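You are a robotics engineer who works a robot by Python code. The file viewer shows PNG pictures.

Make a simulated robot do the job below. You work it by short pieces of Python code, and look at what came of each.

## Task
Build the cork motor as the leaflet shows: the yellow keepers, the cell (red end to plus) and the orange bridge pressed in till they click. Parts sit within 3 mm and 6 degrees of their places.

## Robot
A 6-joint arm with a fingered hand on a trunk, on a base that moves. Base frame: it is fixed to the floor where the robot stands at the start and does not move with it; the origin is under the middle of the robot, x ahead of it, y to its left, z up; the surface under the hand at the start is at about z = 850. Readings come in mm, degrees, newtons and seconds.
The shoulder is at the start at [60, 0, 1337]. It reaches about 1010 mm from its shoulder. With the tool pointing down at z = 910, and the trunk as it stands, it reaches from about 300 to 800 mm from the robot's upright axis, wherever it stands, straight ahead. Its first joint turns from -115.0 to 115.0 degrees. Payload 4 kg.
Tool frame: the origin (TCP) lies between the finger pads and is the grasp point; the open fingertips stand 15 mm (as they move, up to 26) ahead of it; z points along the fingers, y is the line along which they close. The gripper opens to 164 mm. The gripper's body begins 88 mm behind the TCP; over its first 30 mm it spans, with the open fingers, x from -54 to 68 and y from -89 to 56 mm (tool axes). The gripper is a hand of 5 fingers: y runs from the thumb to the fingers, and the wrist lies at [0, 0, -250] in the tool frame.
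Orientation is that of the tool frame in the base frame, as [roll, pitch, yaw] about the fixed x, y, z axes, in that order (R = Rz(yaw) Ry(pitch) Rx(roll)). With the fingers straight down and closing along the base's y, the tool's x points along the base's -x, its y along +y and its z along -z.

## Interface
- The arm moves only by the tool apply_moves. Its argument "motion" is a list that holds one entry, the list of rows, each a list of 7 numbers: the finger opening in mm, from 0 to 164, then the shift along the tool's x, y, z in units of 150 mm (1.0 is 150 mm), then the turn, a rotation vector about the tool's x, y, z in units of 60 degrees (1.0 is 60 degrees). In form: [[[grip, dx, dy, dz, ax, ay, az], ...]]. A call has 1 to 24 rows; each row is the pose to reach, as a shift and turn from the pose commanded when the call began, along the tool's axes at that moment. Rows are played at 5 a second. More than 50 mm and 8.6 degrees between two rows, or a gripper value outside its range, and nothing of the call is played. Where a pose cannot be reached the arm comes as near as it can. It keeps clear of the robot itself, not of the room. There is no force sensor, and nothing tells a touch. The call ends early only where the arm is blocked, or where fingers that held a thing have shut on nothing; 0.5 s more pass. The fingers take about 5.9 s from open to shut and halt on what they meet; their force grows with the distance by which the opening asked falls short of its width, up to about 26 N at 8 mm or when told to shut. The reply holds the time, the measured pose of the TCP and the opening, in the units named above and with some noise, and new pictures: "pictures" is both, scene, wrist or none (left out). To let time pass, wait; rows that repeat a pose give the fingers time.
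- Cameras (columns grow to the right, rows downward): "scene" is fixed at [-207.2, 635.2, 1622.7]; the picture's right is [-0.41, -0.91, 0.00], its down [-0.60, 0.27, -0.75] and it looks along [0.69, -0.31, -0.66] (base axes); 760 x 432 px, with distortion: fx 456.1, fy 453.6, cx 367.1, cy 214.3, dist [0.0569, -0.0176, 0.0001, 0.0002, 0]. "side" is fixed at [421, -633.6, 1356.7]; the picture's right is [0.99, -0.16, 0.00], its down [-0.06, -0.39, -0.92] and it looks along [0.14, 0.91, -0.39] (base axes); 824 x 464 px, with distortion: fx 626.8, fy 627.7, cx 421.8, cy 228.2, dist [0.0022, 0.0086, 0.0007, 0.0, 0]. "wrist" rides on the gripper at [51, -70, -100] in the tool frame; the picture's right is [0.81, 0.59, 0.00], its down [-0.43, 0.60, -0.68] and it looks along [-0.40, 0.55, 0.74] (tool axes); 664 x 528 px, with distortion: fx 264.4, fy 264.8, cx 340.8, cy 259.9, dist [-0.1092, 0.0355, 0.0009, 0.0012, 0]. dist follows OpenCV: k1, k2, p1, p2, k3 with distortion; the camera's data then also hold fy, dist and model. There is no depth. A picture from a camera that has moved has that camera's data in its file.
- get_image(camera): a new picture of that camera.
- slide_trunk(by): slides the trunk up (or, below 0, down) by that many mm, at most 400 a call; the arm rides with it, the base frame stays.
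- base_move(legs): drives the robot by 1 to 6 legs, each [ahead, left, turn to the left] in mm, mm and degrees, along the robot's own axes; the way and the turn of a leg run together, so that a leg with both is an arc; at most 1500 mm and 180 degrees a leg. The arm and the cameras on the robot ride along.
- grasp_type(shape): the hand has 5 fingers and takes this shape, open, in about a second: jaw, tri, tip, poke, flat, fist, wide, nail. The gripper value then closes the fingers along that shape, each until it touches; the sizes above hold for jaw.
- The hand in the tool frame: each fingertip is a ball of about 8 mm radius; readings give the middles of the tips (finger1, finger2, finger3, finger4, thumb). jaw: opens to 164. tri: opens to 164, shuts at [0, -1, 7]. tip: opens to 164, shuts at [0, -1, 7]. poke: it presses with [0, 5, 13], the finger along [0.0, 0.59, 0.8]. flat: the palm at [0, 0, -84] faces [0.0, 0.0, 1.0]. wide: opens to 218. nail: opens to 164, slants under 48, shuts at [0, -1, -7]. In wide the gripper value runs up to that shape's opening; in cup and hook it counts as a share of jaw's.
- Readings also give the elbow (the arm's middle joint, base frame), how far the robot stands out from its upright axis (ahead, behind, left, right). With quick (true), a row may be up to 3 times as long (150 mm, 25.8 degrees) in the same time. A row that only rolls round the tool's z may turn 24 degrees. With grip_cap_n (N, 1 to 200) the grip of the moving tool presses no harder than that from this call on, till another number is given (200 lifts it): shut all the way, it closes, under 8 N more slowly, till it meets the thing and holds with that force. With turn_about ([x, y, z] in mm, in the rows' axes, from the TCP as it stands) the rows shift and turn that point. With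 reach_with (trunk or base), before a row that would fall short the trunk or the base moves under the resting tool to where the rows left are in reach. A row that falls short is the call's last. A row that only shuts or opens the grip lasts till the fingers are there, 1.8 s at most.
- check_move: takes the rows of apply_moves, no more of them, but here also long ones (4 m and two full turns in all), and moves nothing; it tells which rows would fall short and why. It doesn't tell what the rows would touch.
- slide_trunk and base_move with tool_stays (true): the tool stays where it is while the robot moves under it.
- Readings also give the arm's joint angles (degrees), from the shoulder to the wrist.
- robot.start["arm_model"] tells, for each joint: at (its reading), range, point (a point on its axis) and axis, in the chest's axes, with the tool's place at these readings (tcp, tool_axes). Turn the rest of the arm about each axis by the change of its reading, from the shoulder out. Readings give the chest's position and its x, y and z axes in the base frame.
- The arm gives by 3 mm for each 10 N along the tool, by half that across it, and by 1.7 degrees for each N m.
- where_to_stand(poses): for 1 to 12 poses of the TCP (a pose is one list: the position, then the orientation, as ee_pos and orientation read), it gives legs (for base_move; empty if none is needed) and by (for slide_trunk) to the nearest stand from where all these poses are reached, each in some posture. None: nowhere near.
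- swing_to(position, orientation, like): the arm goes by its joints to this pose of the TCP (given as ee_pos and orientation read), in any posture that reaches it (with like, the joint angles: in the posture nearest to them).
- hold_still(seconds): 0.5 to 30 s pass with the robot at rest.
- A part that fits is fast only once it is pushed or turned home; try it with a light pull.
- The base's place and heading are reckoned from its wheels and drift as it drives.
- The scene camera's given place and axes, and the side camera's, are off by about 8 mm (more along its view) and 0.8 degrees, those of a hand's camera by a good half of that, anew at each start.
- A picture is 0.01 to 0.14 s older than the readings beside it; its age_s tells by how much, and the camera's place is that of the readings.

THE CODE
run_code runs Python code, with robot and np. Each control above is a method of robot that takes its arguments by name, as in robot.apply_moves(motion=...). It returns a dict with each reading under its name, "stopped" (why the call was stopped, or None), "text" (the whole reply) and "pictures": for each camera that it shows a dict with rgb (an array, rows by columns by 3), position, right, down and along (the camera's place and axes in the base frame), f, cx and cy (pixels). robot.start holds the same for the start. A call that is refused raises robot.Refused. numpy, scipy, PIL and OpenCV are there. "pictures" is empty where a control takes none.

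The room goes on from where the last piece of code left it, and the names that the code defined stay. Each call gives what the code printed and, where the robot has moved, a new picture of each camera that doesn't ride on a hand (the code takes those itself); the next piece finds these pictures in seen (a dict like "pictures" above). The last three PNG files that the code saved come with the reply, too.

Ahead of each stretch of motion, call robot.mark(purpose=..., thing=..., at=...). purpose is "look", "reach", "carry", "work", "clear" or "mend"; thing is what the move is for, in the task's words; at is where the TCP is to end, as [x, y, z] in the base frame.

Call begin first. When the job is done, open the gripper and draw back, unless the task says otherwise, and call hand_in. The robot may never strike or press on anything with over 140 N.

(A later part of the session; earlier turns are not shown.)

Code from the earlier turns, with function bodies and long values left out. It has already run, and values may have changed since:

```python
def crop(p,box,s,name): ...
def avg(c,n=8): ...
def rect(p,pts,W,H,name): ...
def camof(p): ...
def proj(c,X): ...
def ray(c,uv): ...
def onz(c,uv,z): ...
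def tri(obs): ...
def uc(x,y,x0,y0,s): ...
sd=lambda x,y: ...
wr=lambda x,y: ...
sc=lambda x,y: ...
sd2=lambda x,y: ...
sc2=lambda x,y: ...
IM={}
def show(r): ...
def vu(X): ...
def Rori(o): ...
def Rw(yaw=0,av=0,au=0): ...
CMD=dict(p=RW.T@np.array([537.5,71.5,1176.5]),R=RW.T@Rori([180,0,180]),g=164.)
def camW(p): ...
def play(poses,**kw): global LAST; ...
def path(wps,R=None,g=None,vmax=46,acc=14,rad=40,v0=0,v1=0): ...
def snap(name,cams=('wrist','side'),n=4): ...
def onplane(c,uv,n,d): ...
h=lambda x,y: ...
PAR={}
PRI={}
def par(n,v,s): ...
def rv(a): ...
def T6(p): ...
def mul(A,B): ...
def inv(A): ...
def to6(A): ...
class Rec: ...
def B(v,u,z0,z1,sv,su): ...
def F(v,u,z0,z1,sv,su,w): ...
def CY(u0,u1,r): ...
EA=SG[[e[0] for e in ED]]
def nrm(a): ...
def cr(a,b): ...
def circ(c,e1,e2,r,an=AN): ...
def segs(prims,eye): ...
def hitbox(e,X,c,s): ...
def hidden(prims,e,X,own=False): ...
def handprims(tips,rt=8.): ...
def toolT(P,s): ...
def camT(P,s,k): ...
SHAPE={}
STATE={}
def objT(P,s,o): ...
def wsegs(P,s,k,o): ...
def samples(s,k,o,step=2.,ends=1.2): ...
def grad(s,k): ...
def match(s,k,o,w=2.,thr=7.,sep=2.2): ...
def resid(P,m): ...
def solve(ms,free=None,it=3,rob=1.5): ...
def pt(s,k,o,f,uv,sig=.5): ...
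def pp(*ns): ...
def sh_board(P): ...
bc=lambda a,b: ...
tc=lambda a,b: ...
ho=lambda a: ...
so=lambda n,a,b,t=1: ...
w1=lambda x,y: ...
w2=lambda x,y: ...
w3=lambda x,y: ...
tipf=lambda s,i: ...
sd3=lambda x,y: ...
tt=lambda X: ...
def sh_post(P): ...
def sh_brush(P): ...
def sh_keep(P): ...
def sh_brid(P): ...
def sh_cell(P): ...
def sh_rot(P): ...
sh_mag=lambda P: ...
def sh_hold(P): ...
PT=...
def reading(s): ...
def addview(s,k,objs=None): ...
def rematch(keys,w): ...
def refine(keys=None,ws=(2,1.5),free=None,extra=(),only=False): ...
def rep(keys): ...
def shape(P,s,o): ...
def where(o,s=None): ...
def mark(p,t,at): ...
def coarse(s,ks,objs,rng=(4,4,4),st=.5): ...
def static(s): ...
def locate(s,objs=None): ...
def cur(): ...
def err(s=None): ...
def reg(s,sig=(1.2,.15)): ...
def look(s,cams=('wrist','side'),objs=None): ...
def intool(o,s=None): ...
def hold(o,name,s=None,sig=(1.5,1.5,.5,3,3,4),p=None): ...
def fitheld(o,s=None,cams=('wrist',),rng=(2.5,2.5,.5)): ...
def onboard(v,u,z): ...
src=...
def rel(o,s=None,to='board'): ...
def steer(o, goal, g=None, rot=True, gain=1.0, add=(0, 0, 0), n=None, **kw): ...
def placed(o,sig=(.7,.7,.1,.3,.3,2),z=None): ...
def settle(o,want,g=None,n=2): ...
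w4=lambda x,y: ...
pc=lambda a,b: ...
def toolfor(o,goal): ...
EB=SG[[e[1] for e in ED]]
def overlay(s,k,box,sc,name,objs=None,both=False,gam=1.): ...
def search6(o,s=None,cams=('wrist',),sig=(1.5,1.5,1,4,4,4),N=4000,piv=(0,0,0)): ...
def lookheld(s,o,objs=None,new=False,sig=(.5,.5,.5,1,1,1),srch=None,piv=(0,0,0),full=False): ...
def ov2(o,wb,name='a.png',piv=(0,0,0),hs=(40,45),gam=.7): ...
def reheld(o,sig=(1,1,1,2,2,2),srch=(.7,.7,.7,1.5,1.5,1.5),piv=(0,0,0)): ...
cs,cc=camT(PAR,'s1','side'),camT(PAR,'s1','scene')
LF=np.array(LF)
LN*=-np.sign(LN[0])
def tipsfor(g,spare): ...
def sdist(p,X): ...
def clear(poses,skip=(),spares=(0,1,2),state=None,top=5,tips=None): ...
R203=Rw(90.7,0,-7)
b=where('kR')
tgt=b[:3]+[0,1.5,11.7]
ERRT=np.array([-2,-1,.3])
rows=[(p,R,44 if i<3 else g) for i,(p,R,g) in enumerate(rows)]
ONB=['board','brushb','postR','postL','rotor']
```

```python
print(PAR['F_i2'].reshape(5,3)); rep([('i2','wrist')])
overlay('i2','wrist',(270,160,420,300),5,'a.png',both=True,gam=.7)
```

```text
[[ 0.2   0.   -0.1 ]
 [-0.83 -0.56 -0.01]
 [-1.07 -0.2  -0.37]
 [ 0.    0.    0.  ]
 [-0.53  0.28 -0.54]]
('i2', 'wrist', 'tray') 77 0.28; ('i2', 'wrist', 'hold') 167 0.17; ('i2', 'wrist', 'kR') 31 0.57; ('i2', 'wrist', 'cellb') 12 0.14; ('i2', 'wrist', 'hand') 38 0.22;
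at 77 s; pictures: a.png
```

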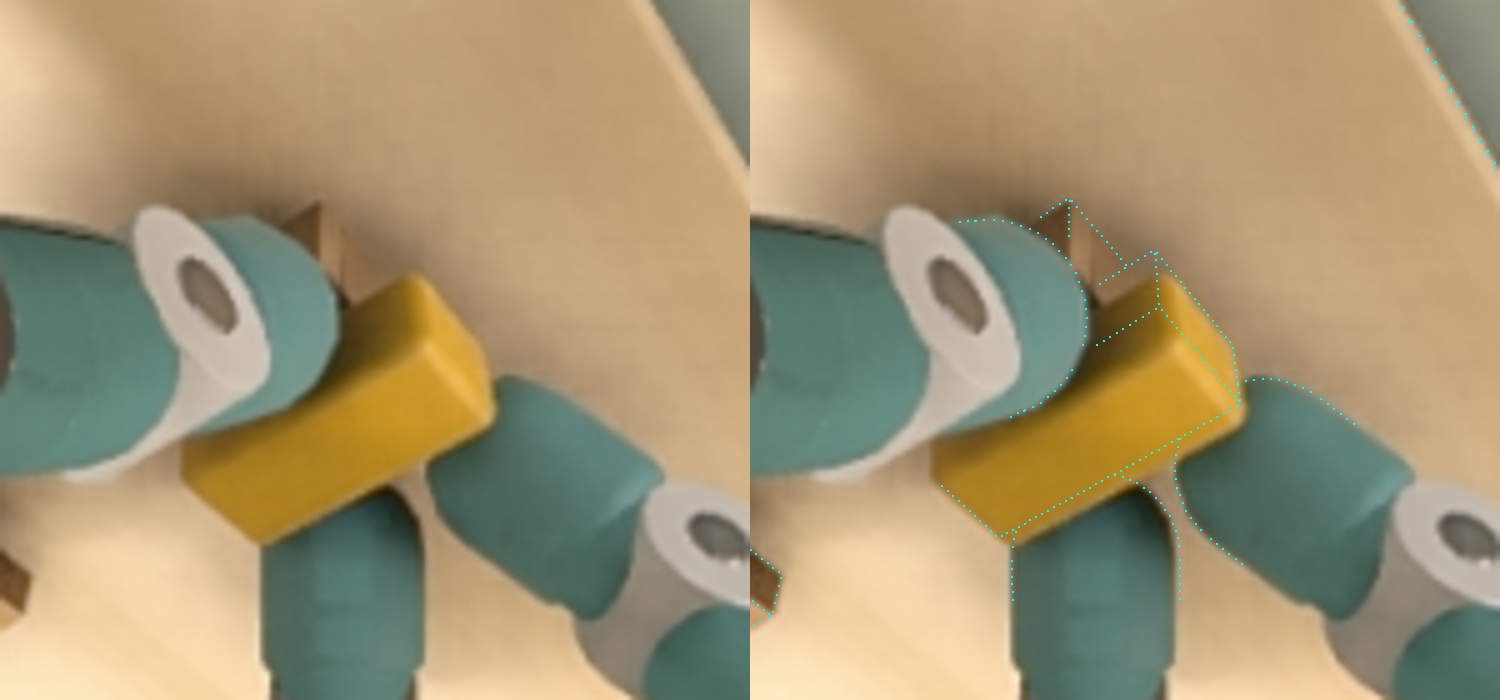

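```python
hold('kR','kR_h0',sig=(2,1,1,6,10,5))
PRI['kR_h0'][1][3:]=10
search6('kR',sig=(.7,1.5,.7,8,3,3),piv=(0,0,-5)); fitheld('kR',rng=None); print(rel('kR',to='tray'),PAR['kR0'])
overlay('i2','wrist',(270,160,420,300),5,'a.png',both=True,gam=.7)
```

```text
search [ -1.4   -0.98 -11.3   -9.36   6.87 -91.2 ]
kR_h0 [ -1.48  -1.14 -11.34 -10.88   7.68 -91.31] +- [0.36 0.21 0.44 0.76 0.74 0.45]
[ -78.73 -139.07   14.39  -11.71   -1.69   -1.53] [ -79.24 -140.38   14.21   -0.01    0.02    0.19]
at 77 s; pictures: a.png
```

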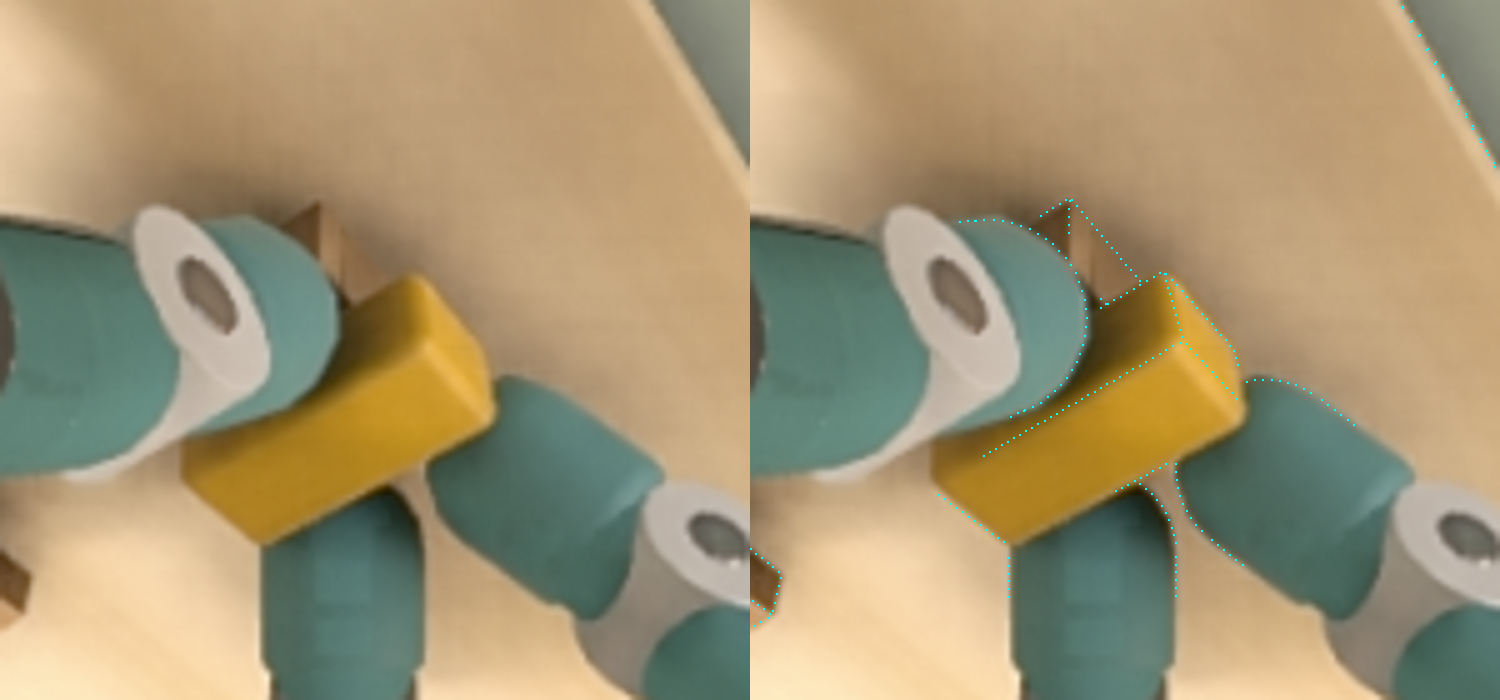

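```python
play([(CMD['p']+[.3,-1.9,-1.1],CMD['R'],24)])
STATE['kR']=('tray','kR0')
look('i3',objs=['tray','hold','red','cellb','blue']); print(intool('kR'))
hold('kR','kR_h1',sig=(2,1,1,10,10,10))
search6('kR',sig=(.7,1.5,.7,8,3,3),piv=(0,0,-5)); fitheld('kR',rng=None); print(rel('kR',to='tray'),PAR['kR0'])
overlay('i3','wrist',(270,160,420,300),5,'a.png',both=True,gam=.7)
```

```text
t 77.2 rows 1 stop None cmd [531.43 214.87 881.07] meas-cmd [-2.82  1.37  0.63] rot [-0.11  0.4  -0.14] open 24.6
  tips [[112.8, -37.0, -11.2], [11.8, 15.9, 6.9], [-12.8, 15.8, 5.5], [-112.7, -36.3, -10.0], [-0.2, -19.7, 6.1]]
  cam in cmd frame [  52.48  -69.49 -102.93] [0.04 0.2  0.02]
coarse [ 0.  -0.5 -0.5] T [-2.07 -0.56  0.76  0.06  0.23  0.04]
[ -0.77   0.5  -10.65  -0.31  -0.15 -89.86]
search [  0.58  -0.16 -11.47  -4.24   2.78 -90.91]
kR_h1 [ -0.01   0.07 -10.99  -5.26   5.08 -90.77] +- [0.3  0.21 0.4  0.82 0.76 0.45]
[ -78.84 -139.7    13.95   -6.49    0.21   -0.8 ] [ -79.24 -140.38   14.21   -0.01    0.02    0.19]
at 77 s; pictures: scene, side, a.png
```

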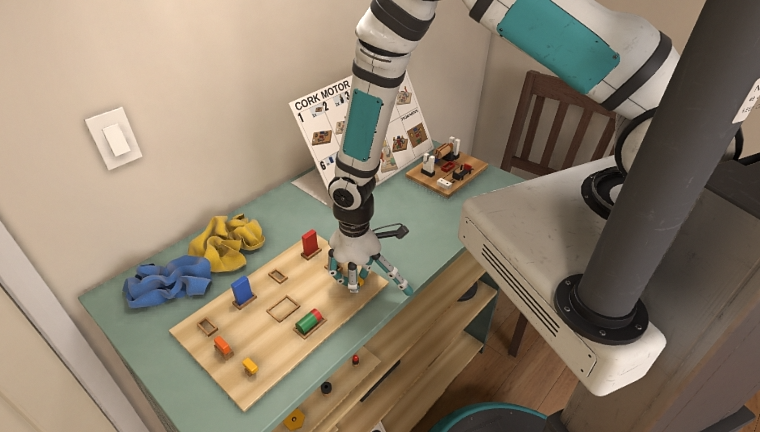

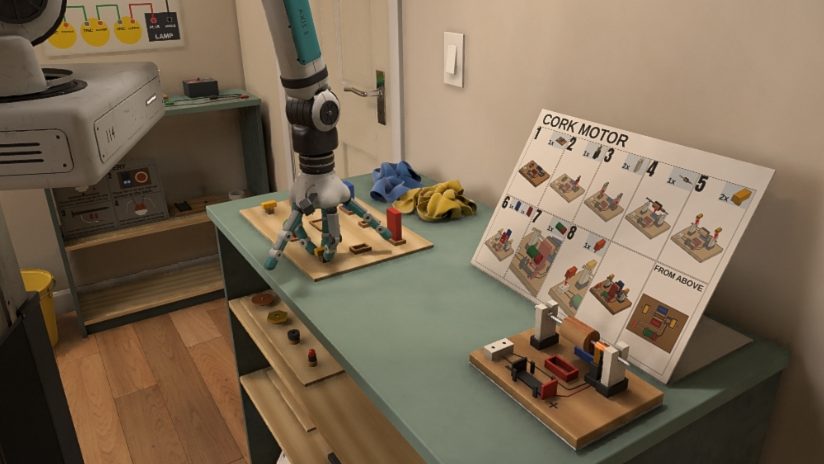

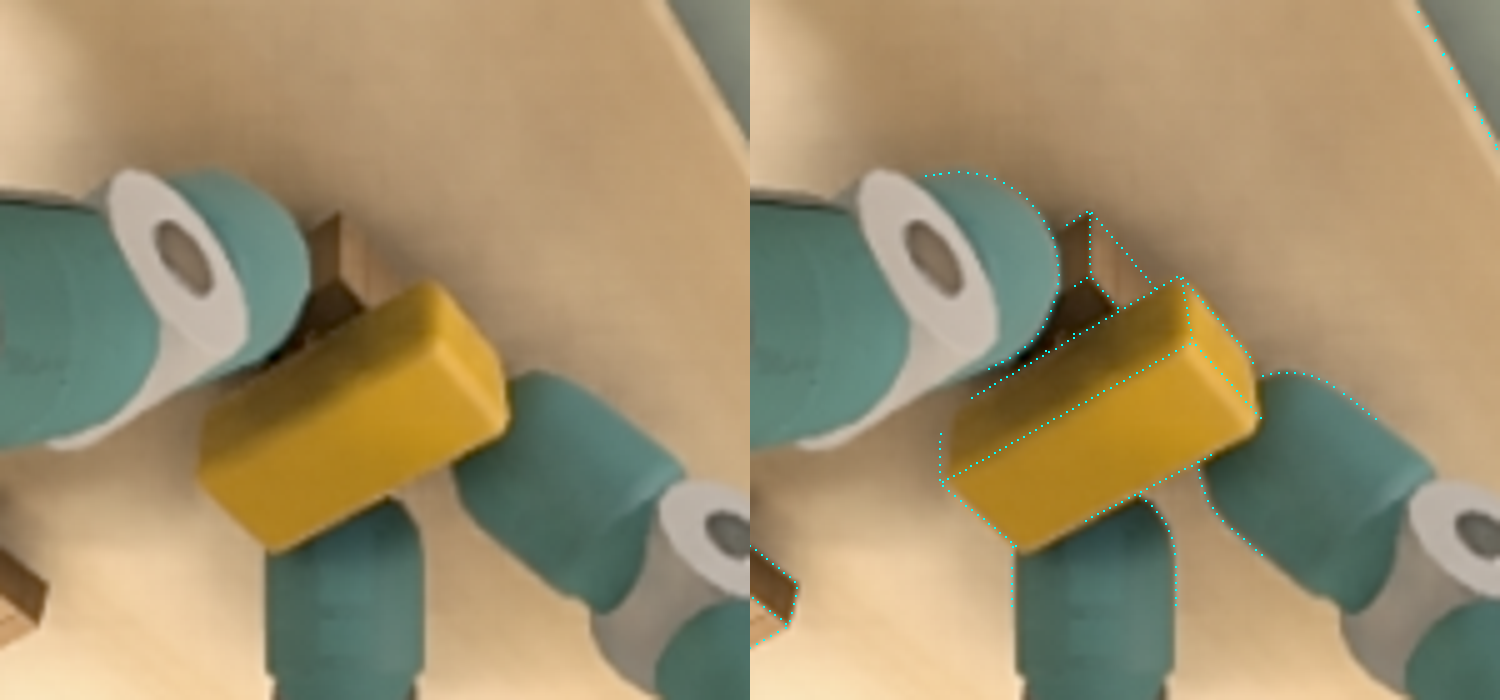

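```python
play([(CMD['p'],CMD['R'],0)],grip_cap_n=12)
look('i4',objs=['tray','hold','red','cellb','blue'])
hold('kR','kR_h2',sig=(2,1,1,10,10,10),p=[-1.2,.2,-10.6,0,0,-90])
search6('kR',sig=(.7,1.5,.7,8,3,3),piv=(0,0,4)); fitheld('kR',rng=None); print(rel('kR',to='tray'),PAR['kR0'])
overlay('i4','wrist',(270,160,420,300),5,'a.png',both=True,gam=.7)
```

```text
t 78.3 rows 1 stop None cmd [531.43 214.87 881.07] meas-cmd [-1.68  1.76  2.53] rot [-0.11  0.4  -0.04] open 14.7
  tips [[106.9, -35.0, -6.2], [8.9, 11.8, 7.1], [-8.2, 11.3, 7.0], [-108.0, -35.1, -6.9], [0.9, -15.2, 5.6]]
  cam in cmd frame [  53.01  -68.26 -102.13] [-0.02  0.2  -0.11]
coarse [ 0. -1. -1.] T [-1.84  0.08  1.11  0.07  0.23  0.08]
search [ -0.82   0.09 -10.61 -11.66  -1.54 -96.4 ]
kR_h2 [ -0.63  -0.31 -11.02 -13.47  -1.17 -94.99] +- [0.3  0.21 0.36 1.17 1.24 0.8 ]
[ -78.19 -139.62   14.19   -7.64   -8.9    -5.24] [ -79.24 -140.38   14.21   -0.01    0.02    0.19]
at 78 s; pictures: scene, side, a.png
```

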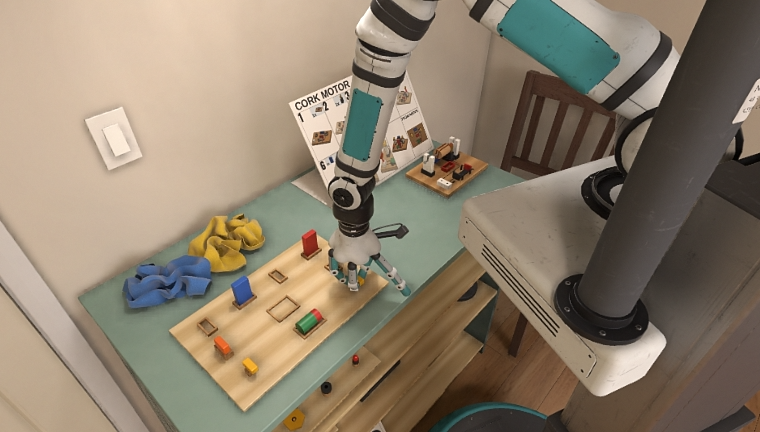

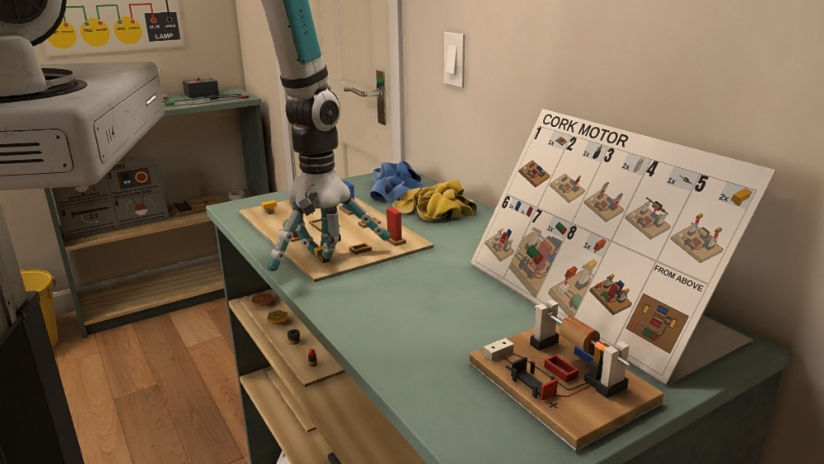

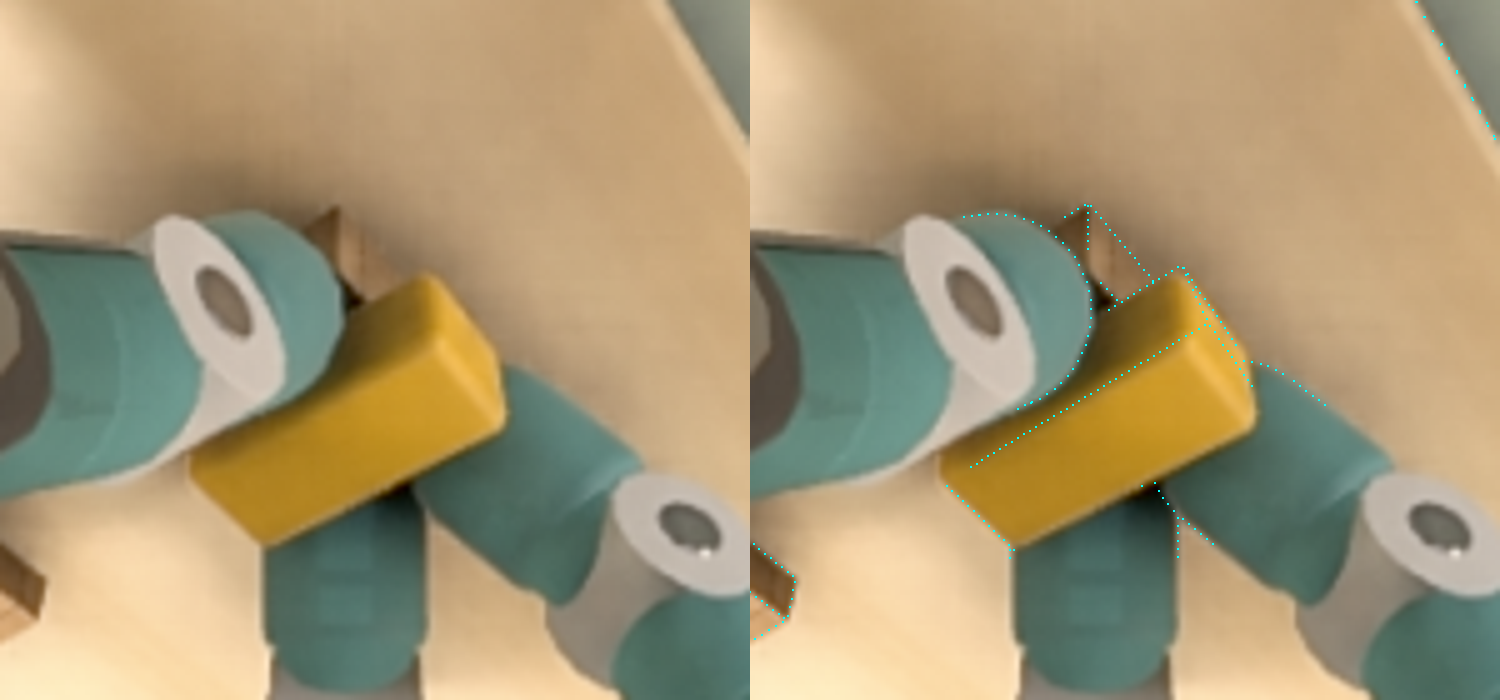

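```python
src=src.replace("        elif p[0]=='prism':","""        elif p[0]=='rbox':
            r=p[3]; s=p[2]-2*r; a=p[1]+EA*s; b=p[1]+EB*s; w=eye-a; w1=(w*EN1).sum(1); w2=(w*EN2).sum(1); L=np.hypot(w1,w2)
            sil=(w1*w2<0)[:,None]; o=r*np.where(sil,EN1*(np.abs(w2)/L)[:,None]+EN2*(np.abs(w1)/L)[:,None],(EN1+EN2)*.7071)
            A.append(a+o);Bb.append(b+o)
        elif p[0]=='prism':""")
src=src.replace("        elif p[0]=='frame':\n            c,s,w","        elif p[0]=='rbox': H|=hitbox(e,X,p[1],p[2]-.9*p[3])\n        elif p[0]=='frame':\n            c,s,w")
src=src.replace("c=a+(b-a)*f; t=np.clip(d@(c-e)/dd,0,1); H|=np.linalg.norm(e+d*t[:,None]-c,axis=1)<rr","c=a+(b-a)*f; t=np.clip(d@(c-e)/dd,0,1); H|=np.linalg.norm(e+d*t[:,None]-c,axis=1)<(rr if own or not p[4] else np.where(t>=1,r-2,r+.5))")
open('fit.py','w').write(src); exec(src[src.index('def segs'):src.index('FANG=')])
EN1=np.zeros((12,3));EN2=np.zeros((12,3))
for i in range(12):
    j=np.where(EA[i]==EB[i])[0]; EN1[i,j[0]]=2*EA[i,j[0]]; EN2[i,j[1]]=2*EA[i,j[1]]
par('bev',[1.3,1.5,.8],.2)
def RB(r,*a): return ('rbox',)+B(*a)[1:]+(r,)
def sh_keep(P): q=P['keep']; return [RB(P['bev'][0],0,0,0,q[2],q[0],q[1]),B(0,0,-q[5],0,q[3],q[4])]
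def sh_brid(P): q=P['brid']; hh=P['holes'][0]; return [RB(P['bev'][1],0,0,0,q[2],q[0],q[1])]+[('cyl',np.array([sg*hh,0,0]),np.array([sg*hh,0,-q[4]]),q[3]) for sg in(-1,1)]
sh_mag=lambda P:[RB(P['bev'][2],0,0,0,P['mag'][2],*P['mag'][:2])]
SHAPE.update(kR=sh_keep,kL=sh_keep,bridge=sh_brid,red=sh_mag,blue=sh_mag)
PAR['kR_h2'][:]=[-1.3,0,-11,-5,5,-90.5]
refine(ws=(2.5,1.5,1.2),extra=PT); pp('keep','bev','brid','mag','kR0','kL0')
for s in('i2','i3','i4'): print(rel('kR',s,'tray'))
overlay('i4','wrist',(270,160,420,300),5,'a.png',both=True,gam=.7); overlay('i1','wrist',(270,160,420,300),5,'b.png',both=True,gam=.7)
```

```text
keep [29.83 14.25 10.85  3.5  13.2   9.  ] +- [0.06 0.08 0.11 1.   0.1  2.  ]
bev [1.47 1.53 0.81] +- [0.14 0.18 0.17]
brid [31.52 13.02 19.03  1.6  10.  ] +- [0.11 0.12 0.26 1.   3.  ]
mag [13.48 33.74 63.27] +- [0.11 0.1  0.09]
kR0 [ -79.27 -140.24   13.57   -0.02    0.      0.06] +- [0.06 0.09 0.09 0.05 0.05 0.14]
kL0 [-74.28 139.93  13.95   0.    -0.    -0.75] +- [0.24 0.22 0.24 0.05 0.05 0.99]
[ -78.88 -139.24   14.07  -10.71   -2.46   -2.56]
[ -78.66 -139.42   13.26   -6.13   -1.52   -1.67]
[ -78.78 -140.18   14.32   -6.64   -1.27   -2.2 ]
at 78 s; pictures: a.png, b.png
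```

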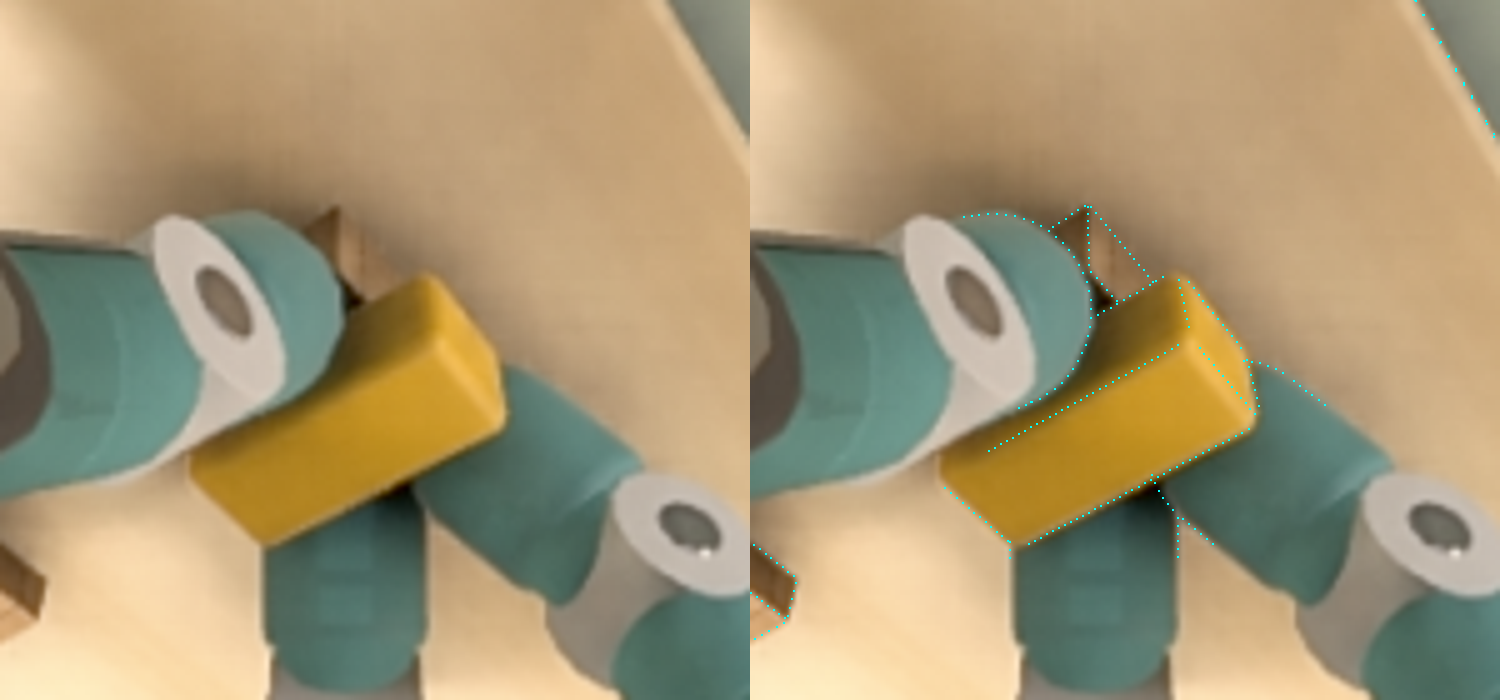

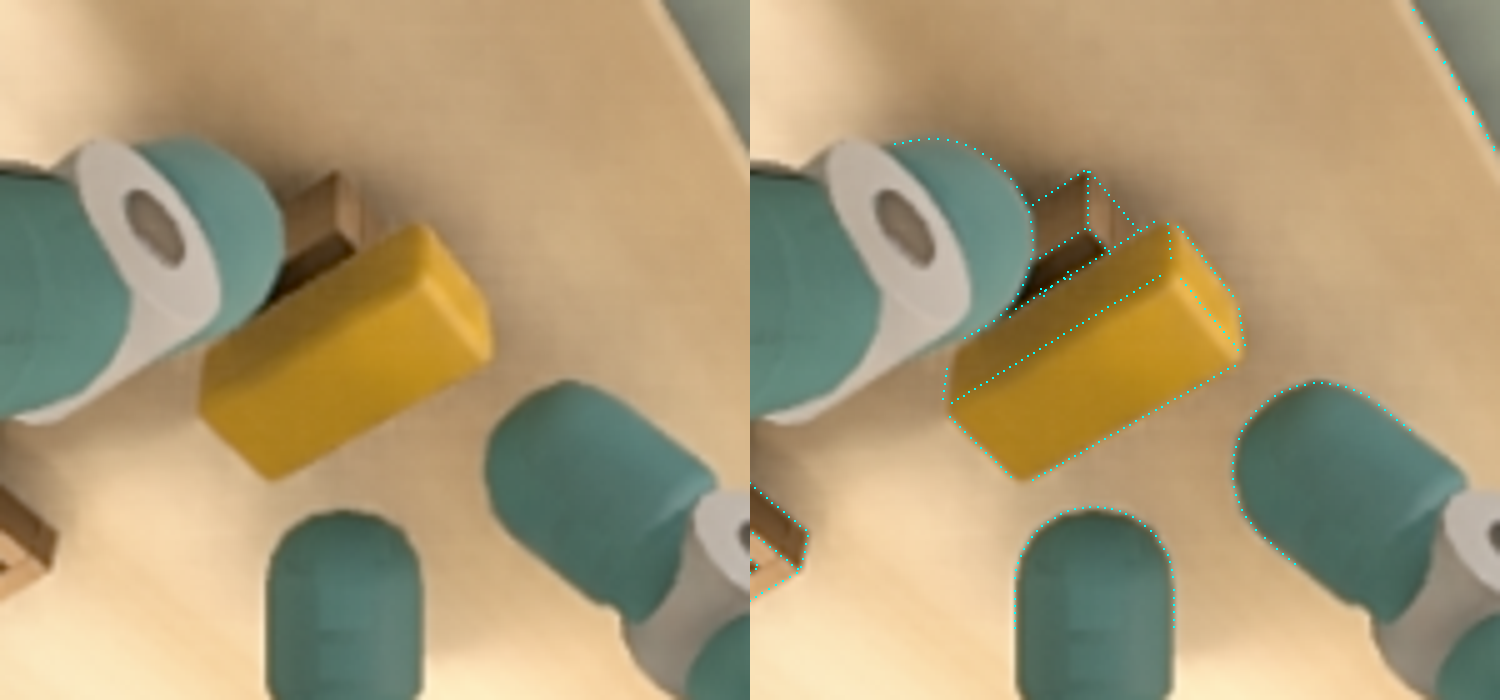

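```python
t,R=toolfor('kR',[25.6,-59.85,80,0,0,-.2]); ERRB=np.array([-1.9,-.4,.7]); t=t-ERRB; R=Rw(91.5,5.5,0); print(t,to6((toolfor('kR',[25.6,-59.85,80,0,0,-.2])[1]@R.T,t)))
mark('carry','yellow keeper',t-[0,0,18])
p0,R0=CMD['p'].copy(),CMD['R']
pre=[(p0+[0,0,z],R0,0) for z in(4,11,20)]
CMD['p']=pre[-1][0]; rows=pre+path([[*p0[:2],960],[*t[:2],985],t],R=R,rad=22,v0=6); CMD['p']=p0
print(len(rows),clear(rows[3:]))
play(rows)
lookheld('j1','kR',new=True,sig=(1,1,1,4,4,4),srch=(.5,.5,.5,2,2,2),piv=(0,0,5),full=False)
ov2('kR',(270,150,420,300),piv=(0,0,-5),hs=(40,35))
```

```text
[ 674.28 -333.79  957.48] [ 674.28 -333.79  957.48    1.22    1.68    1.33]
20 [('postR', (12.3, 'th', 2)), ('rotor', (22.3, 'f2', 2)), ('brushb', (25.5, 'f3', 2)), ('hold', (31.2, 'th', 2)), ('leaflet', (31.3, 'f4', 2))]
t 82.8 rows 20 stop None cmd [ 674.28 -333.79  957.48] meas-cmd [-1.93 -1.47 -0.88] rot [0.1  0.15 0.11] open 12.9
  tips [[88.9, -29.0, 4.6], [7.7, 11.3, 5.6], [-7.8, 9.4, 5.8], [-95.9, -31.4, 3.1], [0.7, -14.8, 6.4]]
  cam in cmd frame [ 52.72 -72.28 -99.63] [-0.07  0.08 -0.22]
coarse [0.5 1.5 0.5] T [-2.46 -2.13 -0.38  0.05  0.15  0.2 ]
search [ -1.19  -0.49 -11.92  -6.79   1.19 -92.29]
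kR_j1 [ -1.87  -0.01 -11.19  -5.2    1.   -93.51] +- [0.19 0.12 0.21 0.63 0.63 0.41]
ON BOARD [ 25.58 -62.24  78.6    1.63  -2.49  -2.71] err [-2.48 -2.09 -0.41  0.06  0.14  0.21]
('j1', 'wrist', 'rotor') 38 0.18; ('j1', 'wrist', 'postR') 76 0.35; ('j1', 'wrist', 'brushb') 28 0.24; ('j1', 'wrist', 'board') 606 0.22; ('j1', 'wrist', 'hand') 47 0.26; ('j1', 'wrist', 'postL') 3 0.30; ('j1', 'wrist', 'kR') 62 0.17; ('j1', 'side', 'kR') 17 0.13;
at 83 s; pictures: scene, side, a.png
```

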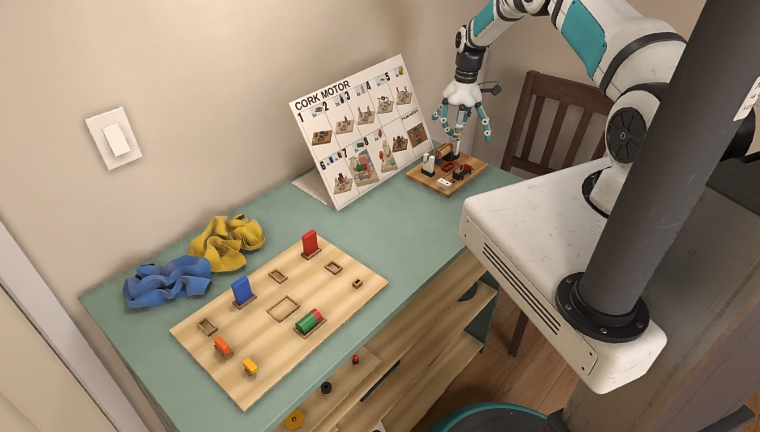

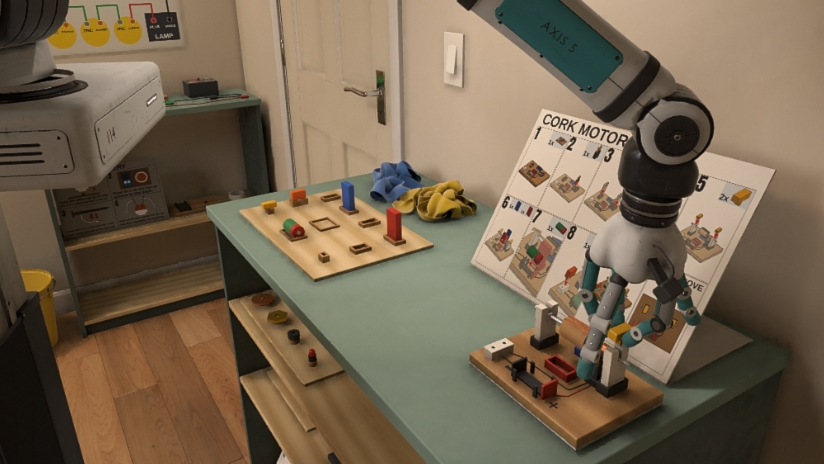

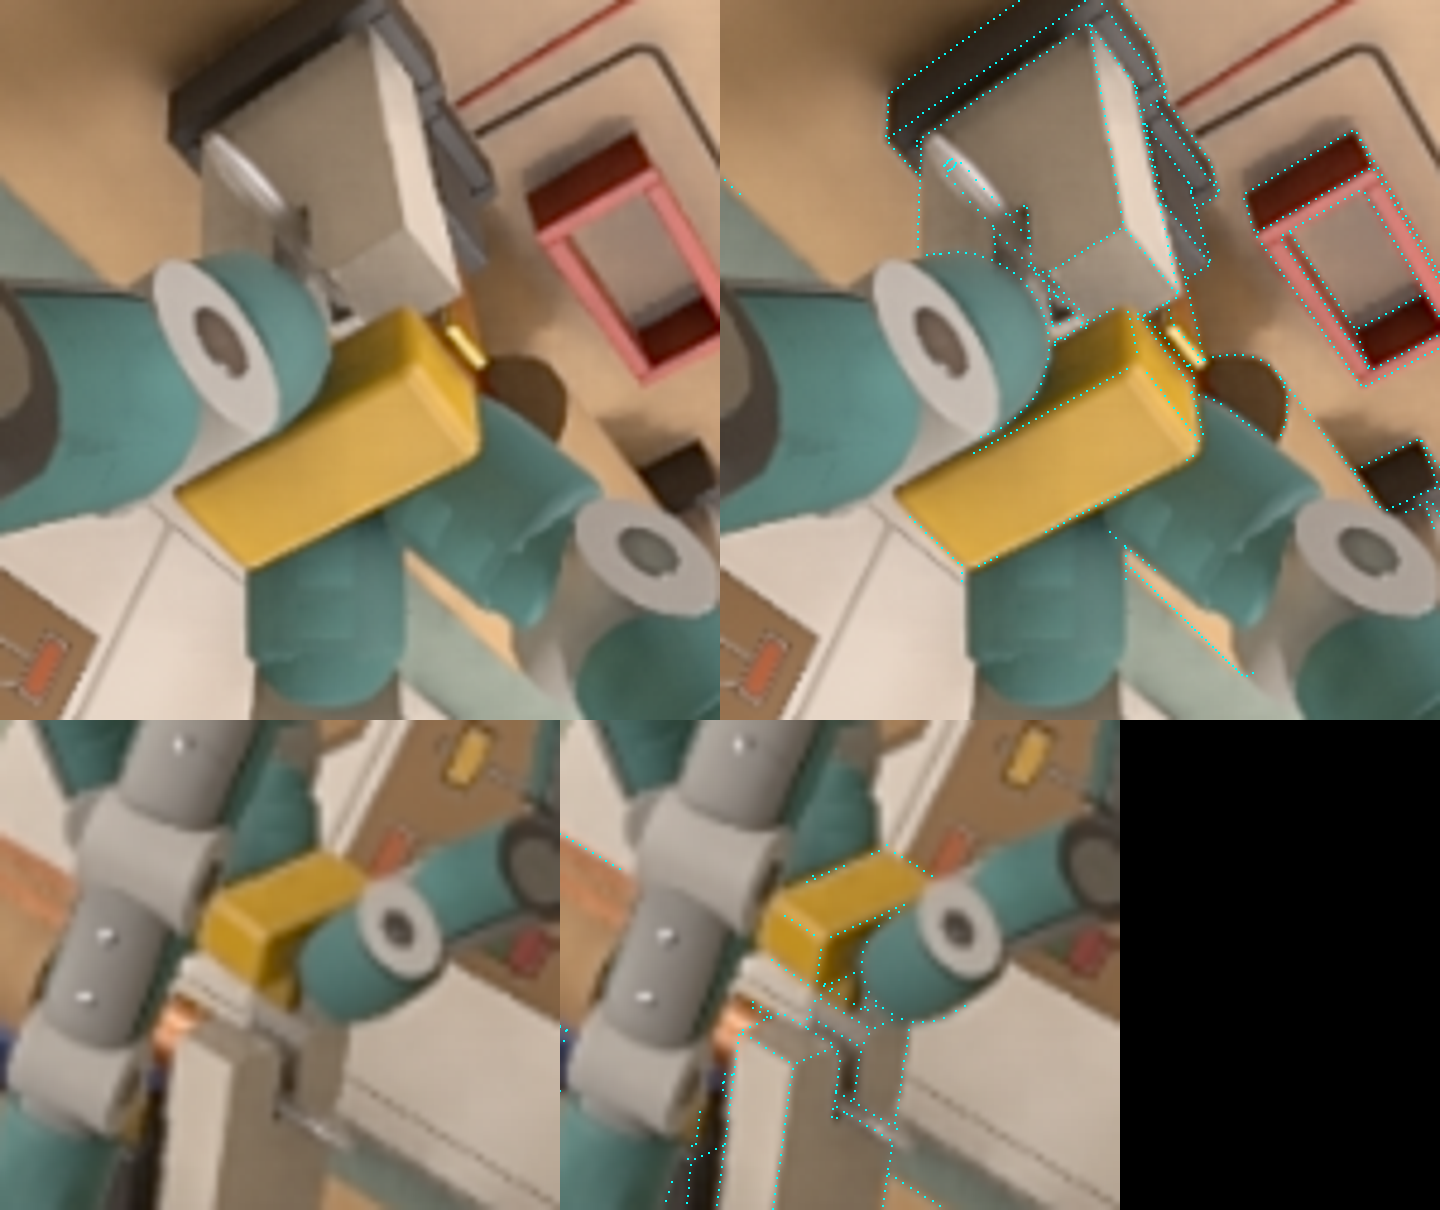

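```python
PAR['keep'][3:]=[4,10,9]; PRI['keep'][0][3:]=[4,10,9]; PRI['keep'][1][3:]=[.3,.3,2]
addview('j1','side',['kR','postR','hand'])
refine(ws=(2,1.5,1.2),extra=PT); pp('keep','bev','mount','side',STATE['postR'][1]); print(rel('kR'),err()); rep([('j1','wrist'),('j1','side')])
overlay('j1','side',(598,315,640,368),17,'a.png',both=True,gam=.7);overlay('j1','wrist',(295,185,390,280),8,'b.png',both=True,gam=.7)
```

```text
keep [29.82 14.21 11.04  4.   10.04  9.  ] +- [0.06 0.08 0.11 0.3  0.3  2.  ]
bev [1.52 1.64 0.82] +- [0.14 0.18 0.17]
mount [-2.02  2.46  3.83 -0.32  0.33 -0.16] +- [0.09 0.1  0.11 0.03 0.03 0.03]
side [ 0.67 -1.43 -0.09  0.17  0.45 -0.1 ] +- [0.55 0.72 0.52 0.03 0.03 0.03]
postR_Pd4 [ 25.49 -59.69   0.07   0.07   0.    -0.03] +- [0.13 0.16 0.06 0.15 0.14 0.19]
[ 25.52 -62.26  78.46   2.2   -2.49  -2.81] [-2.49 -2.03 -0.48  0.07  0.12  0.19]
('j1', 'wrist', 'rotor') 39 0.18; ('j1', 'wrist', 'postR') 75 0.24; ('j1', 'wrist', 'brushb') 31 0.20; ('j1', 'wrist', 'board') 617 0.20; ('j1', 'wrist', 'hand') 46 0.30; ('j1', 'wrist', 'postL') 3 0.32; ('j1', 'wrist', 'kR') 61 0.14; ('j1', 'side', 'kR') 18 0.14; ('j1', 'side', 'postR') 63 0.22; ('j1', 'side', 'hand') 51 0.20;
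at 83 s; pictures: a.png, b.png
```

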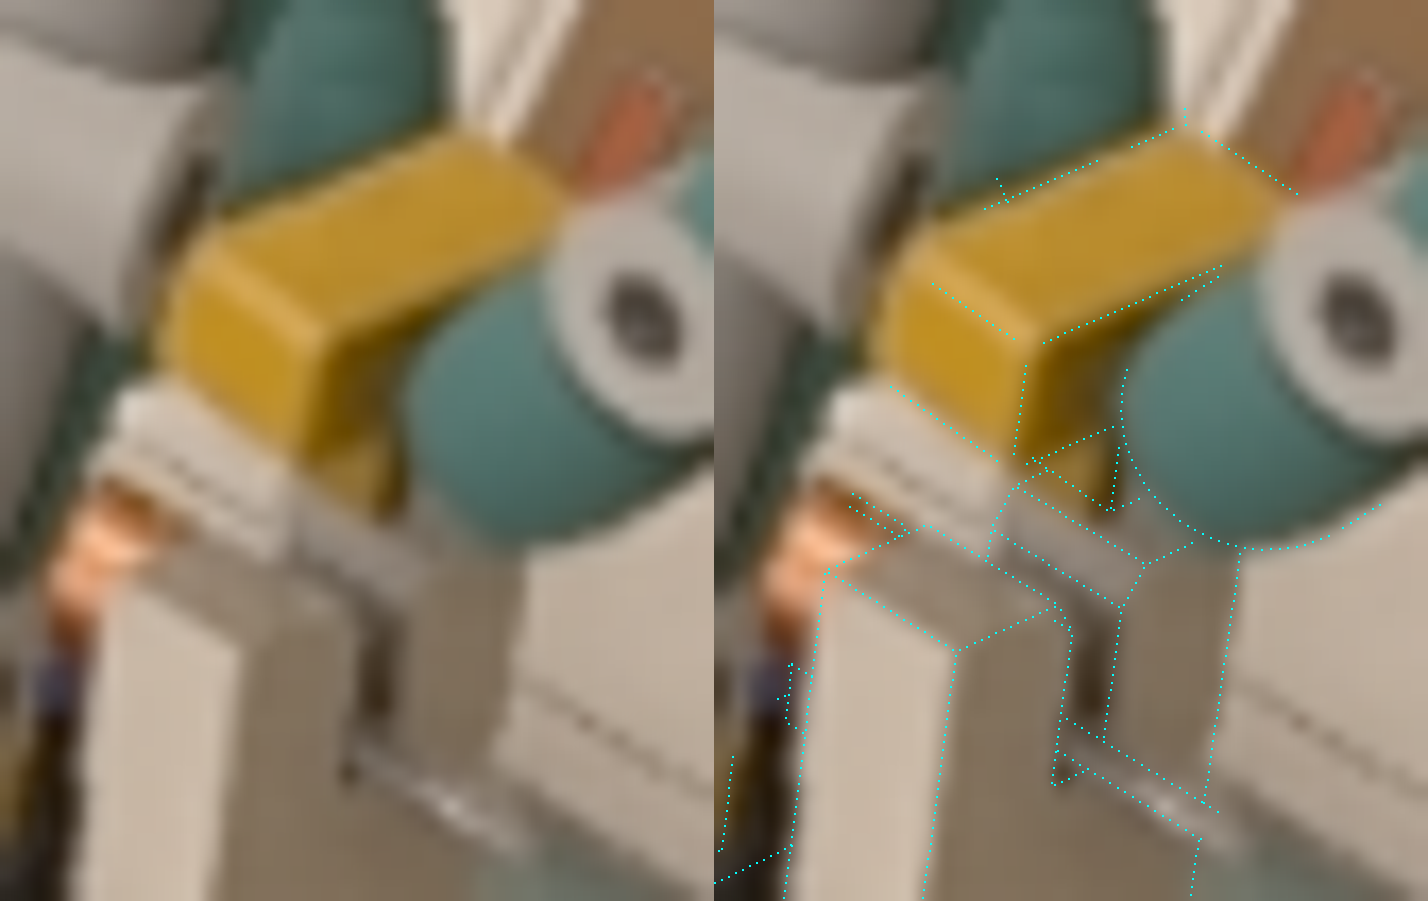

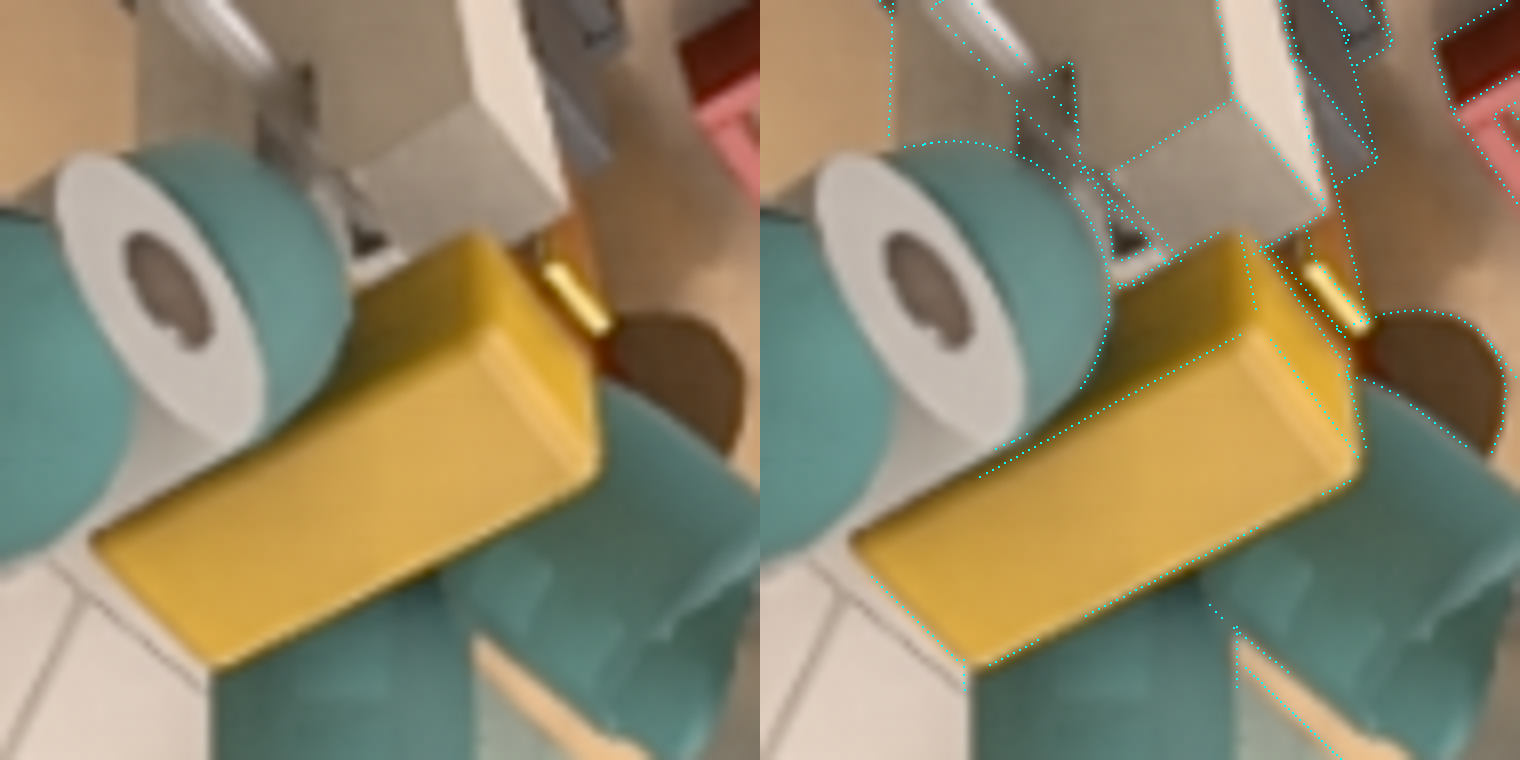

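```python
steer('kR',[25.5,-59.75,70,0,0,0],rot=(.7,.85,.95),n=3,add=(-.25,-.6,-.4))
lookheld('j2','kR',new=True,sig=(.7,.7,.7,2,2,2))
ov2('kR',(270,150,420,300),piv=(0,0,-5),hs=(40,35))
```

```text
step [ 0.32  2.83 -8.49]
t 83.7 rows 3 stop None cmd [ 674.35 -331.56  948.6 ] meas-cmd [-2.06 -1.29 -1.1 ] rot [0.05 0.08 0.05] open 13.5
  tips [[88.9, -29.0, 4.6], [7.7, 11.3, 5.6], [-7.8, 9.4, 5.8], [-95.9, -31.4, 3.1], [0.7, -14.8, 6.4]]
  cam in cmd frame [ 51.27 -71.08 -99.32] [ 0.04  0.2  -0.08]
coarse [-0.5  2.   0.5] T [-1.57 -2.74 -0.16 -0.05  0.2   0.06]
kR_j2 [ -1.76   0.13 -11.11  -5.08  -0.33 -93.55] +- [0.18 0.12 0.21 0.63 0.6  0.39]
ON BOARD [ 26.02 -60.92  70.05   0.91  -1.07  -0.25] err [-1.59 -2.71 -0.12 -0.07  0.18  0.06]
('j2', 'wrist', 'rotor') 30 0.29; ('j2', 'wrist', 'postR') 66 0.24; ('j2', 'wrist', 'brushb') 19 0.44; ('j2', 'wrist', 'board') 528 0.22; ('j2', 'wrist', 'hand') 48 0.26; ('j2', 'wrist', 'postL') 15 0.16; ('j2', 'wrist', 'kR') 66 0.14; ('j2', 'side', 'kR') 17 0.25;
at 84 s; pictures: scene, side, a.png
```

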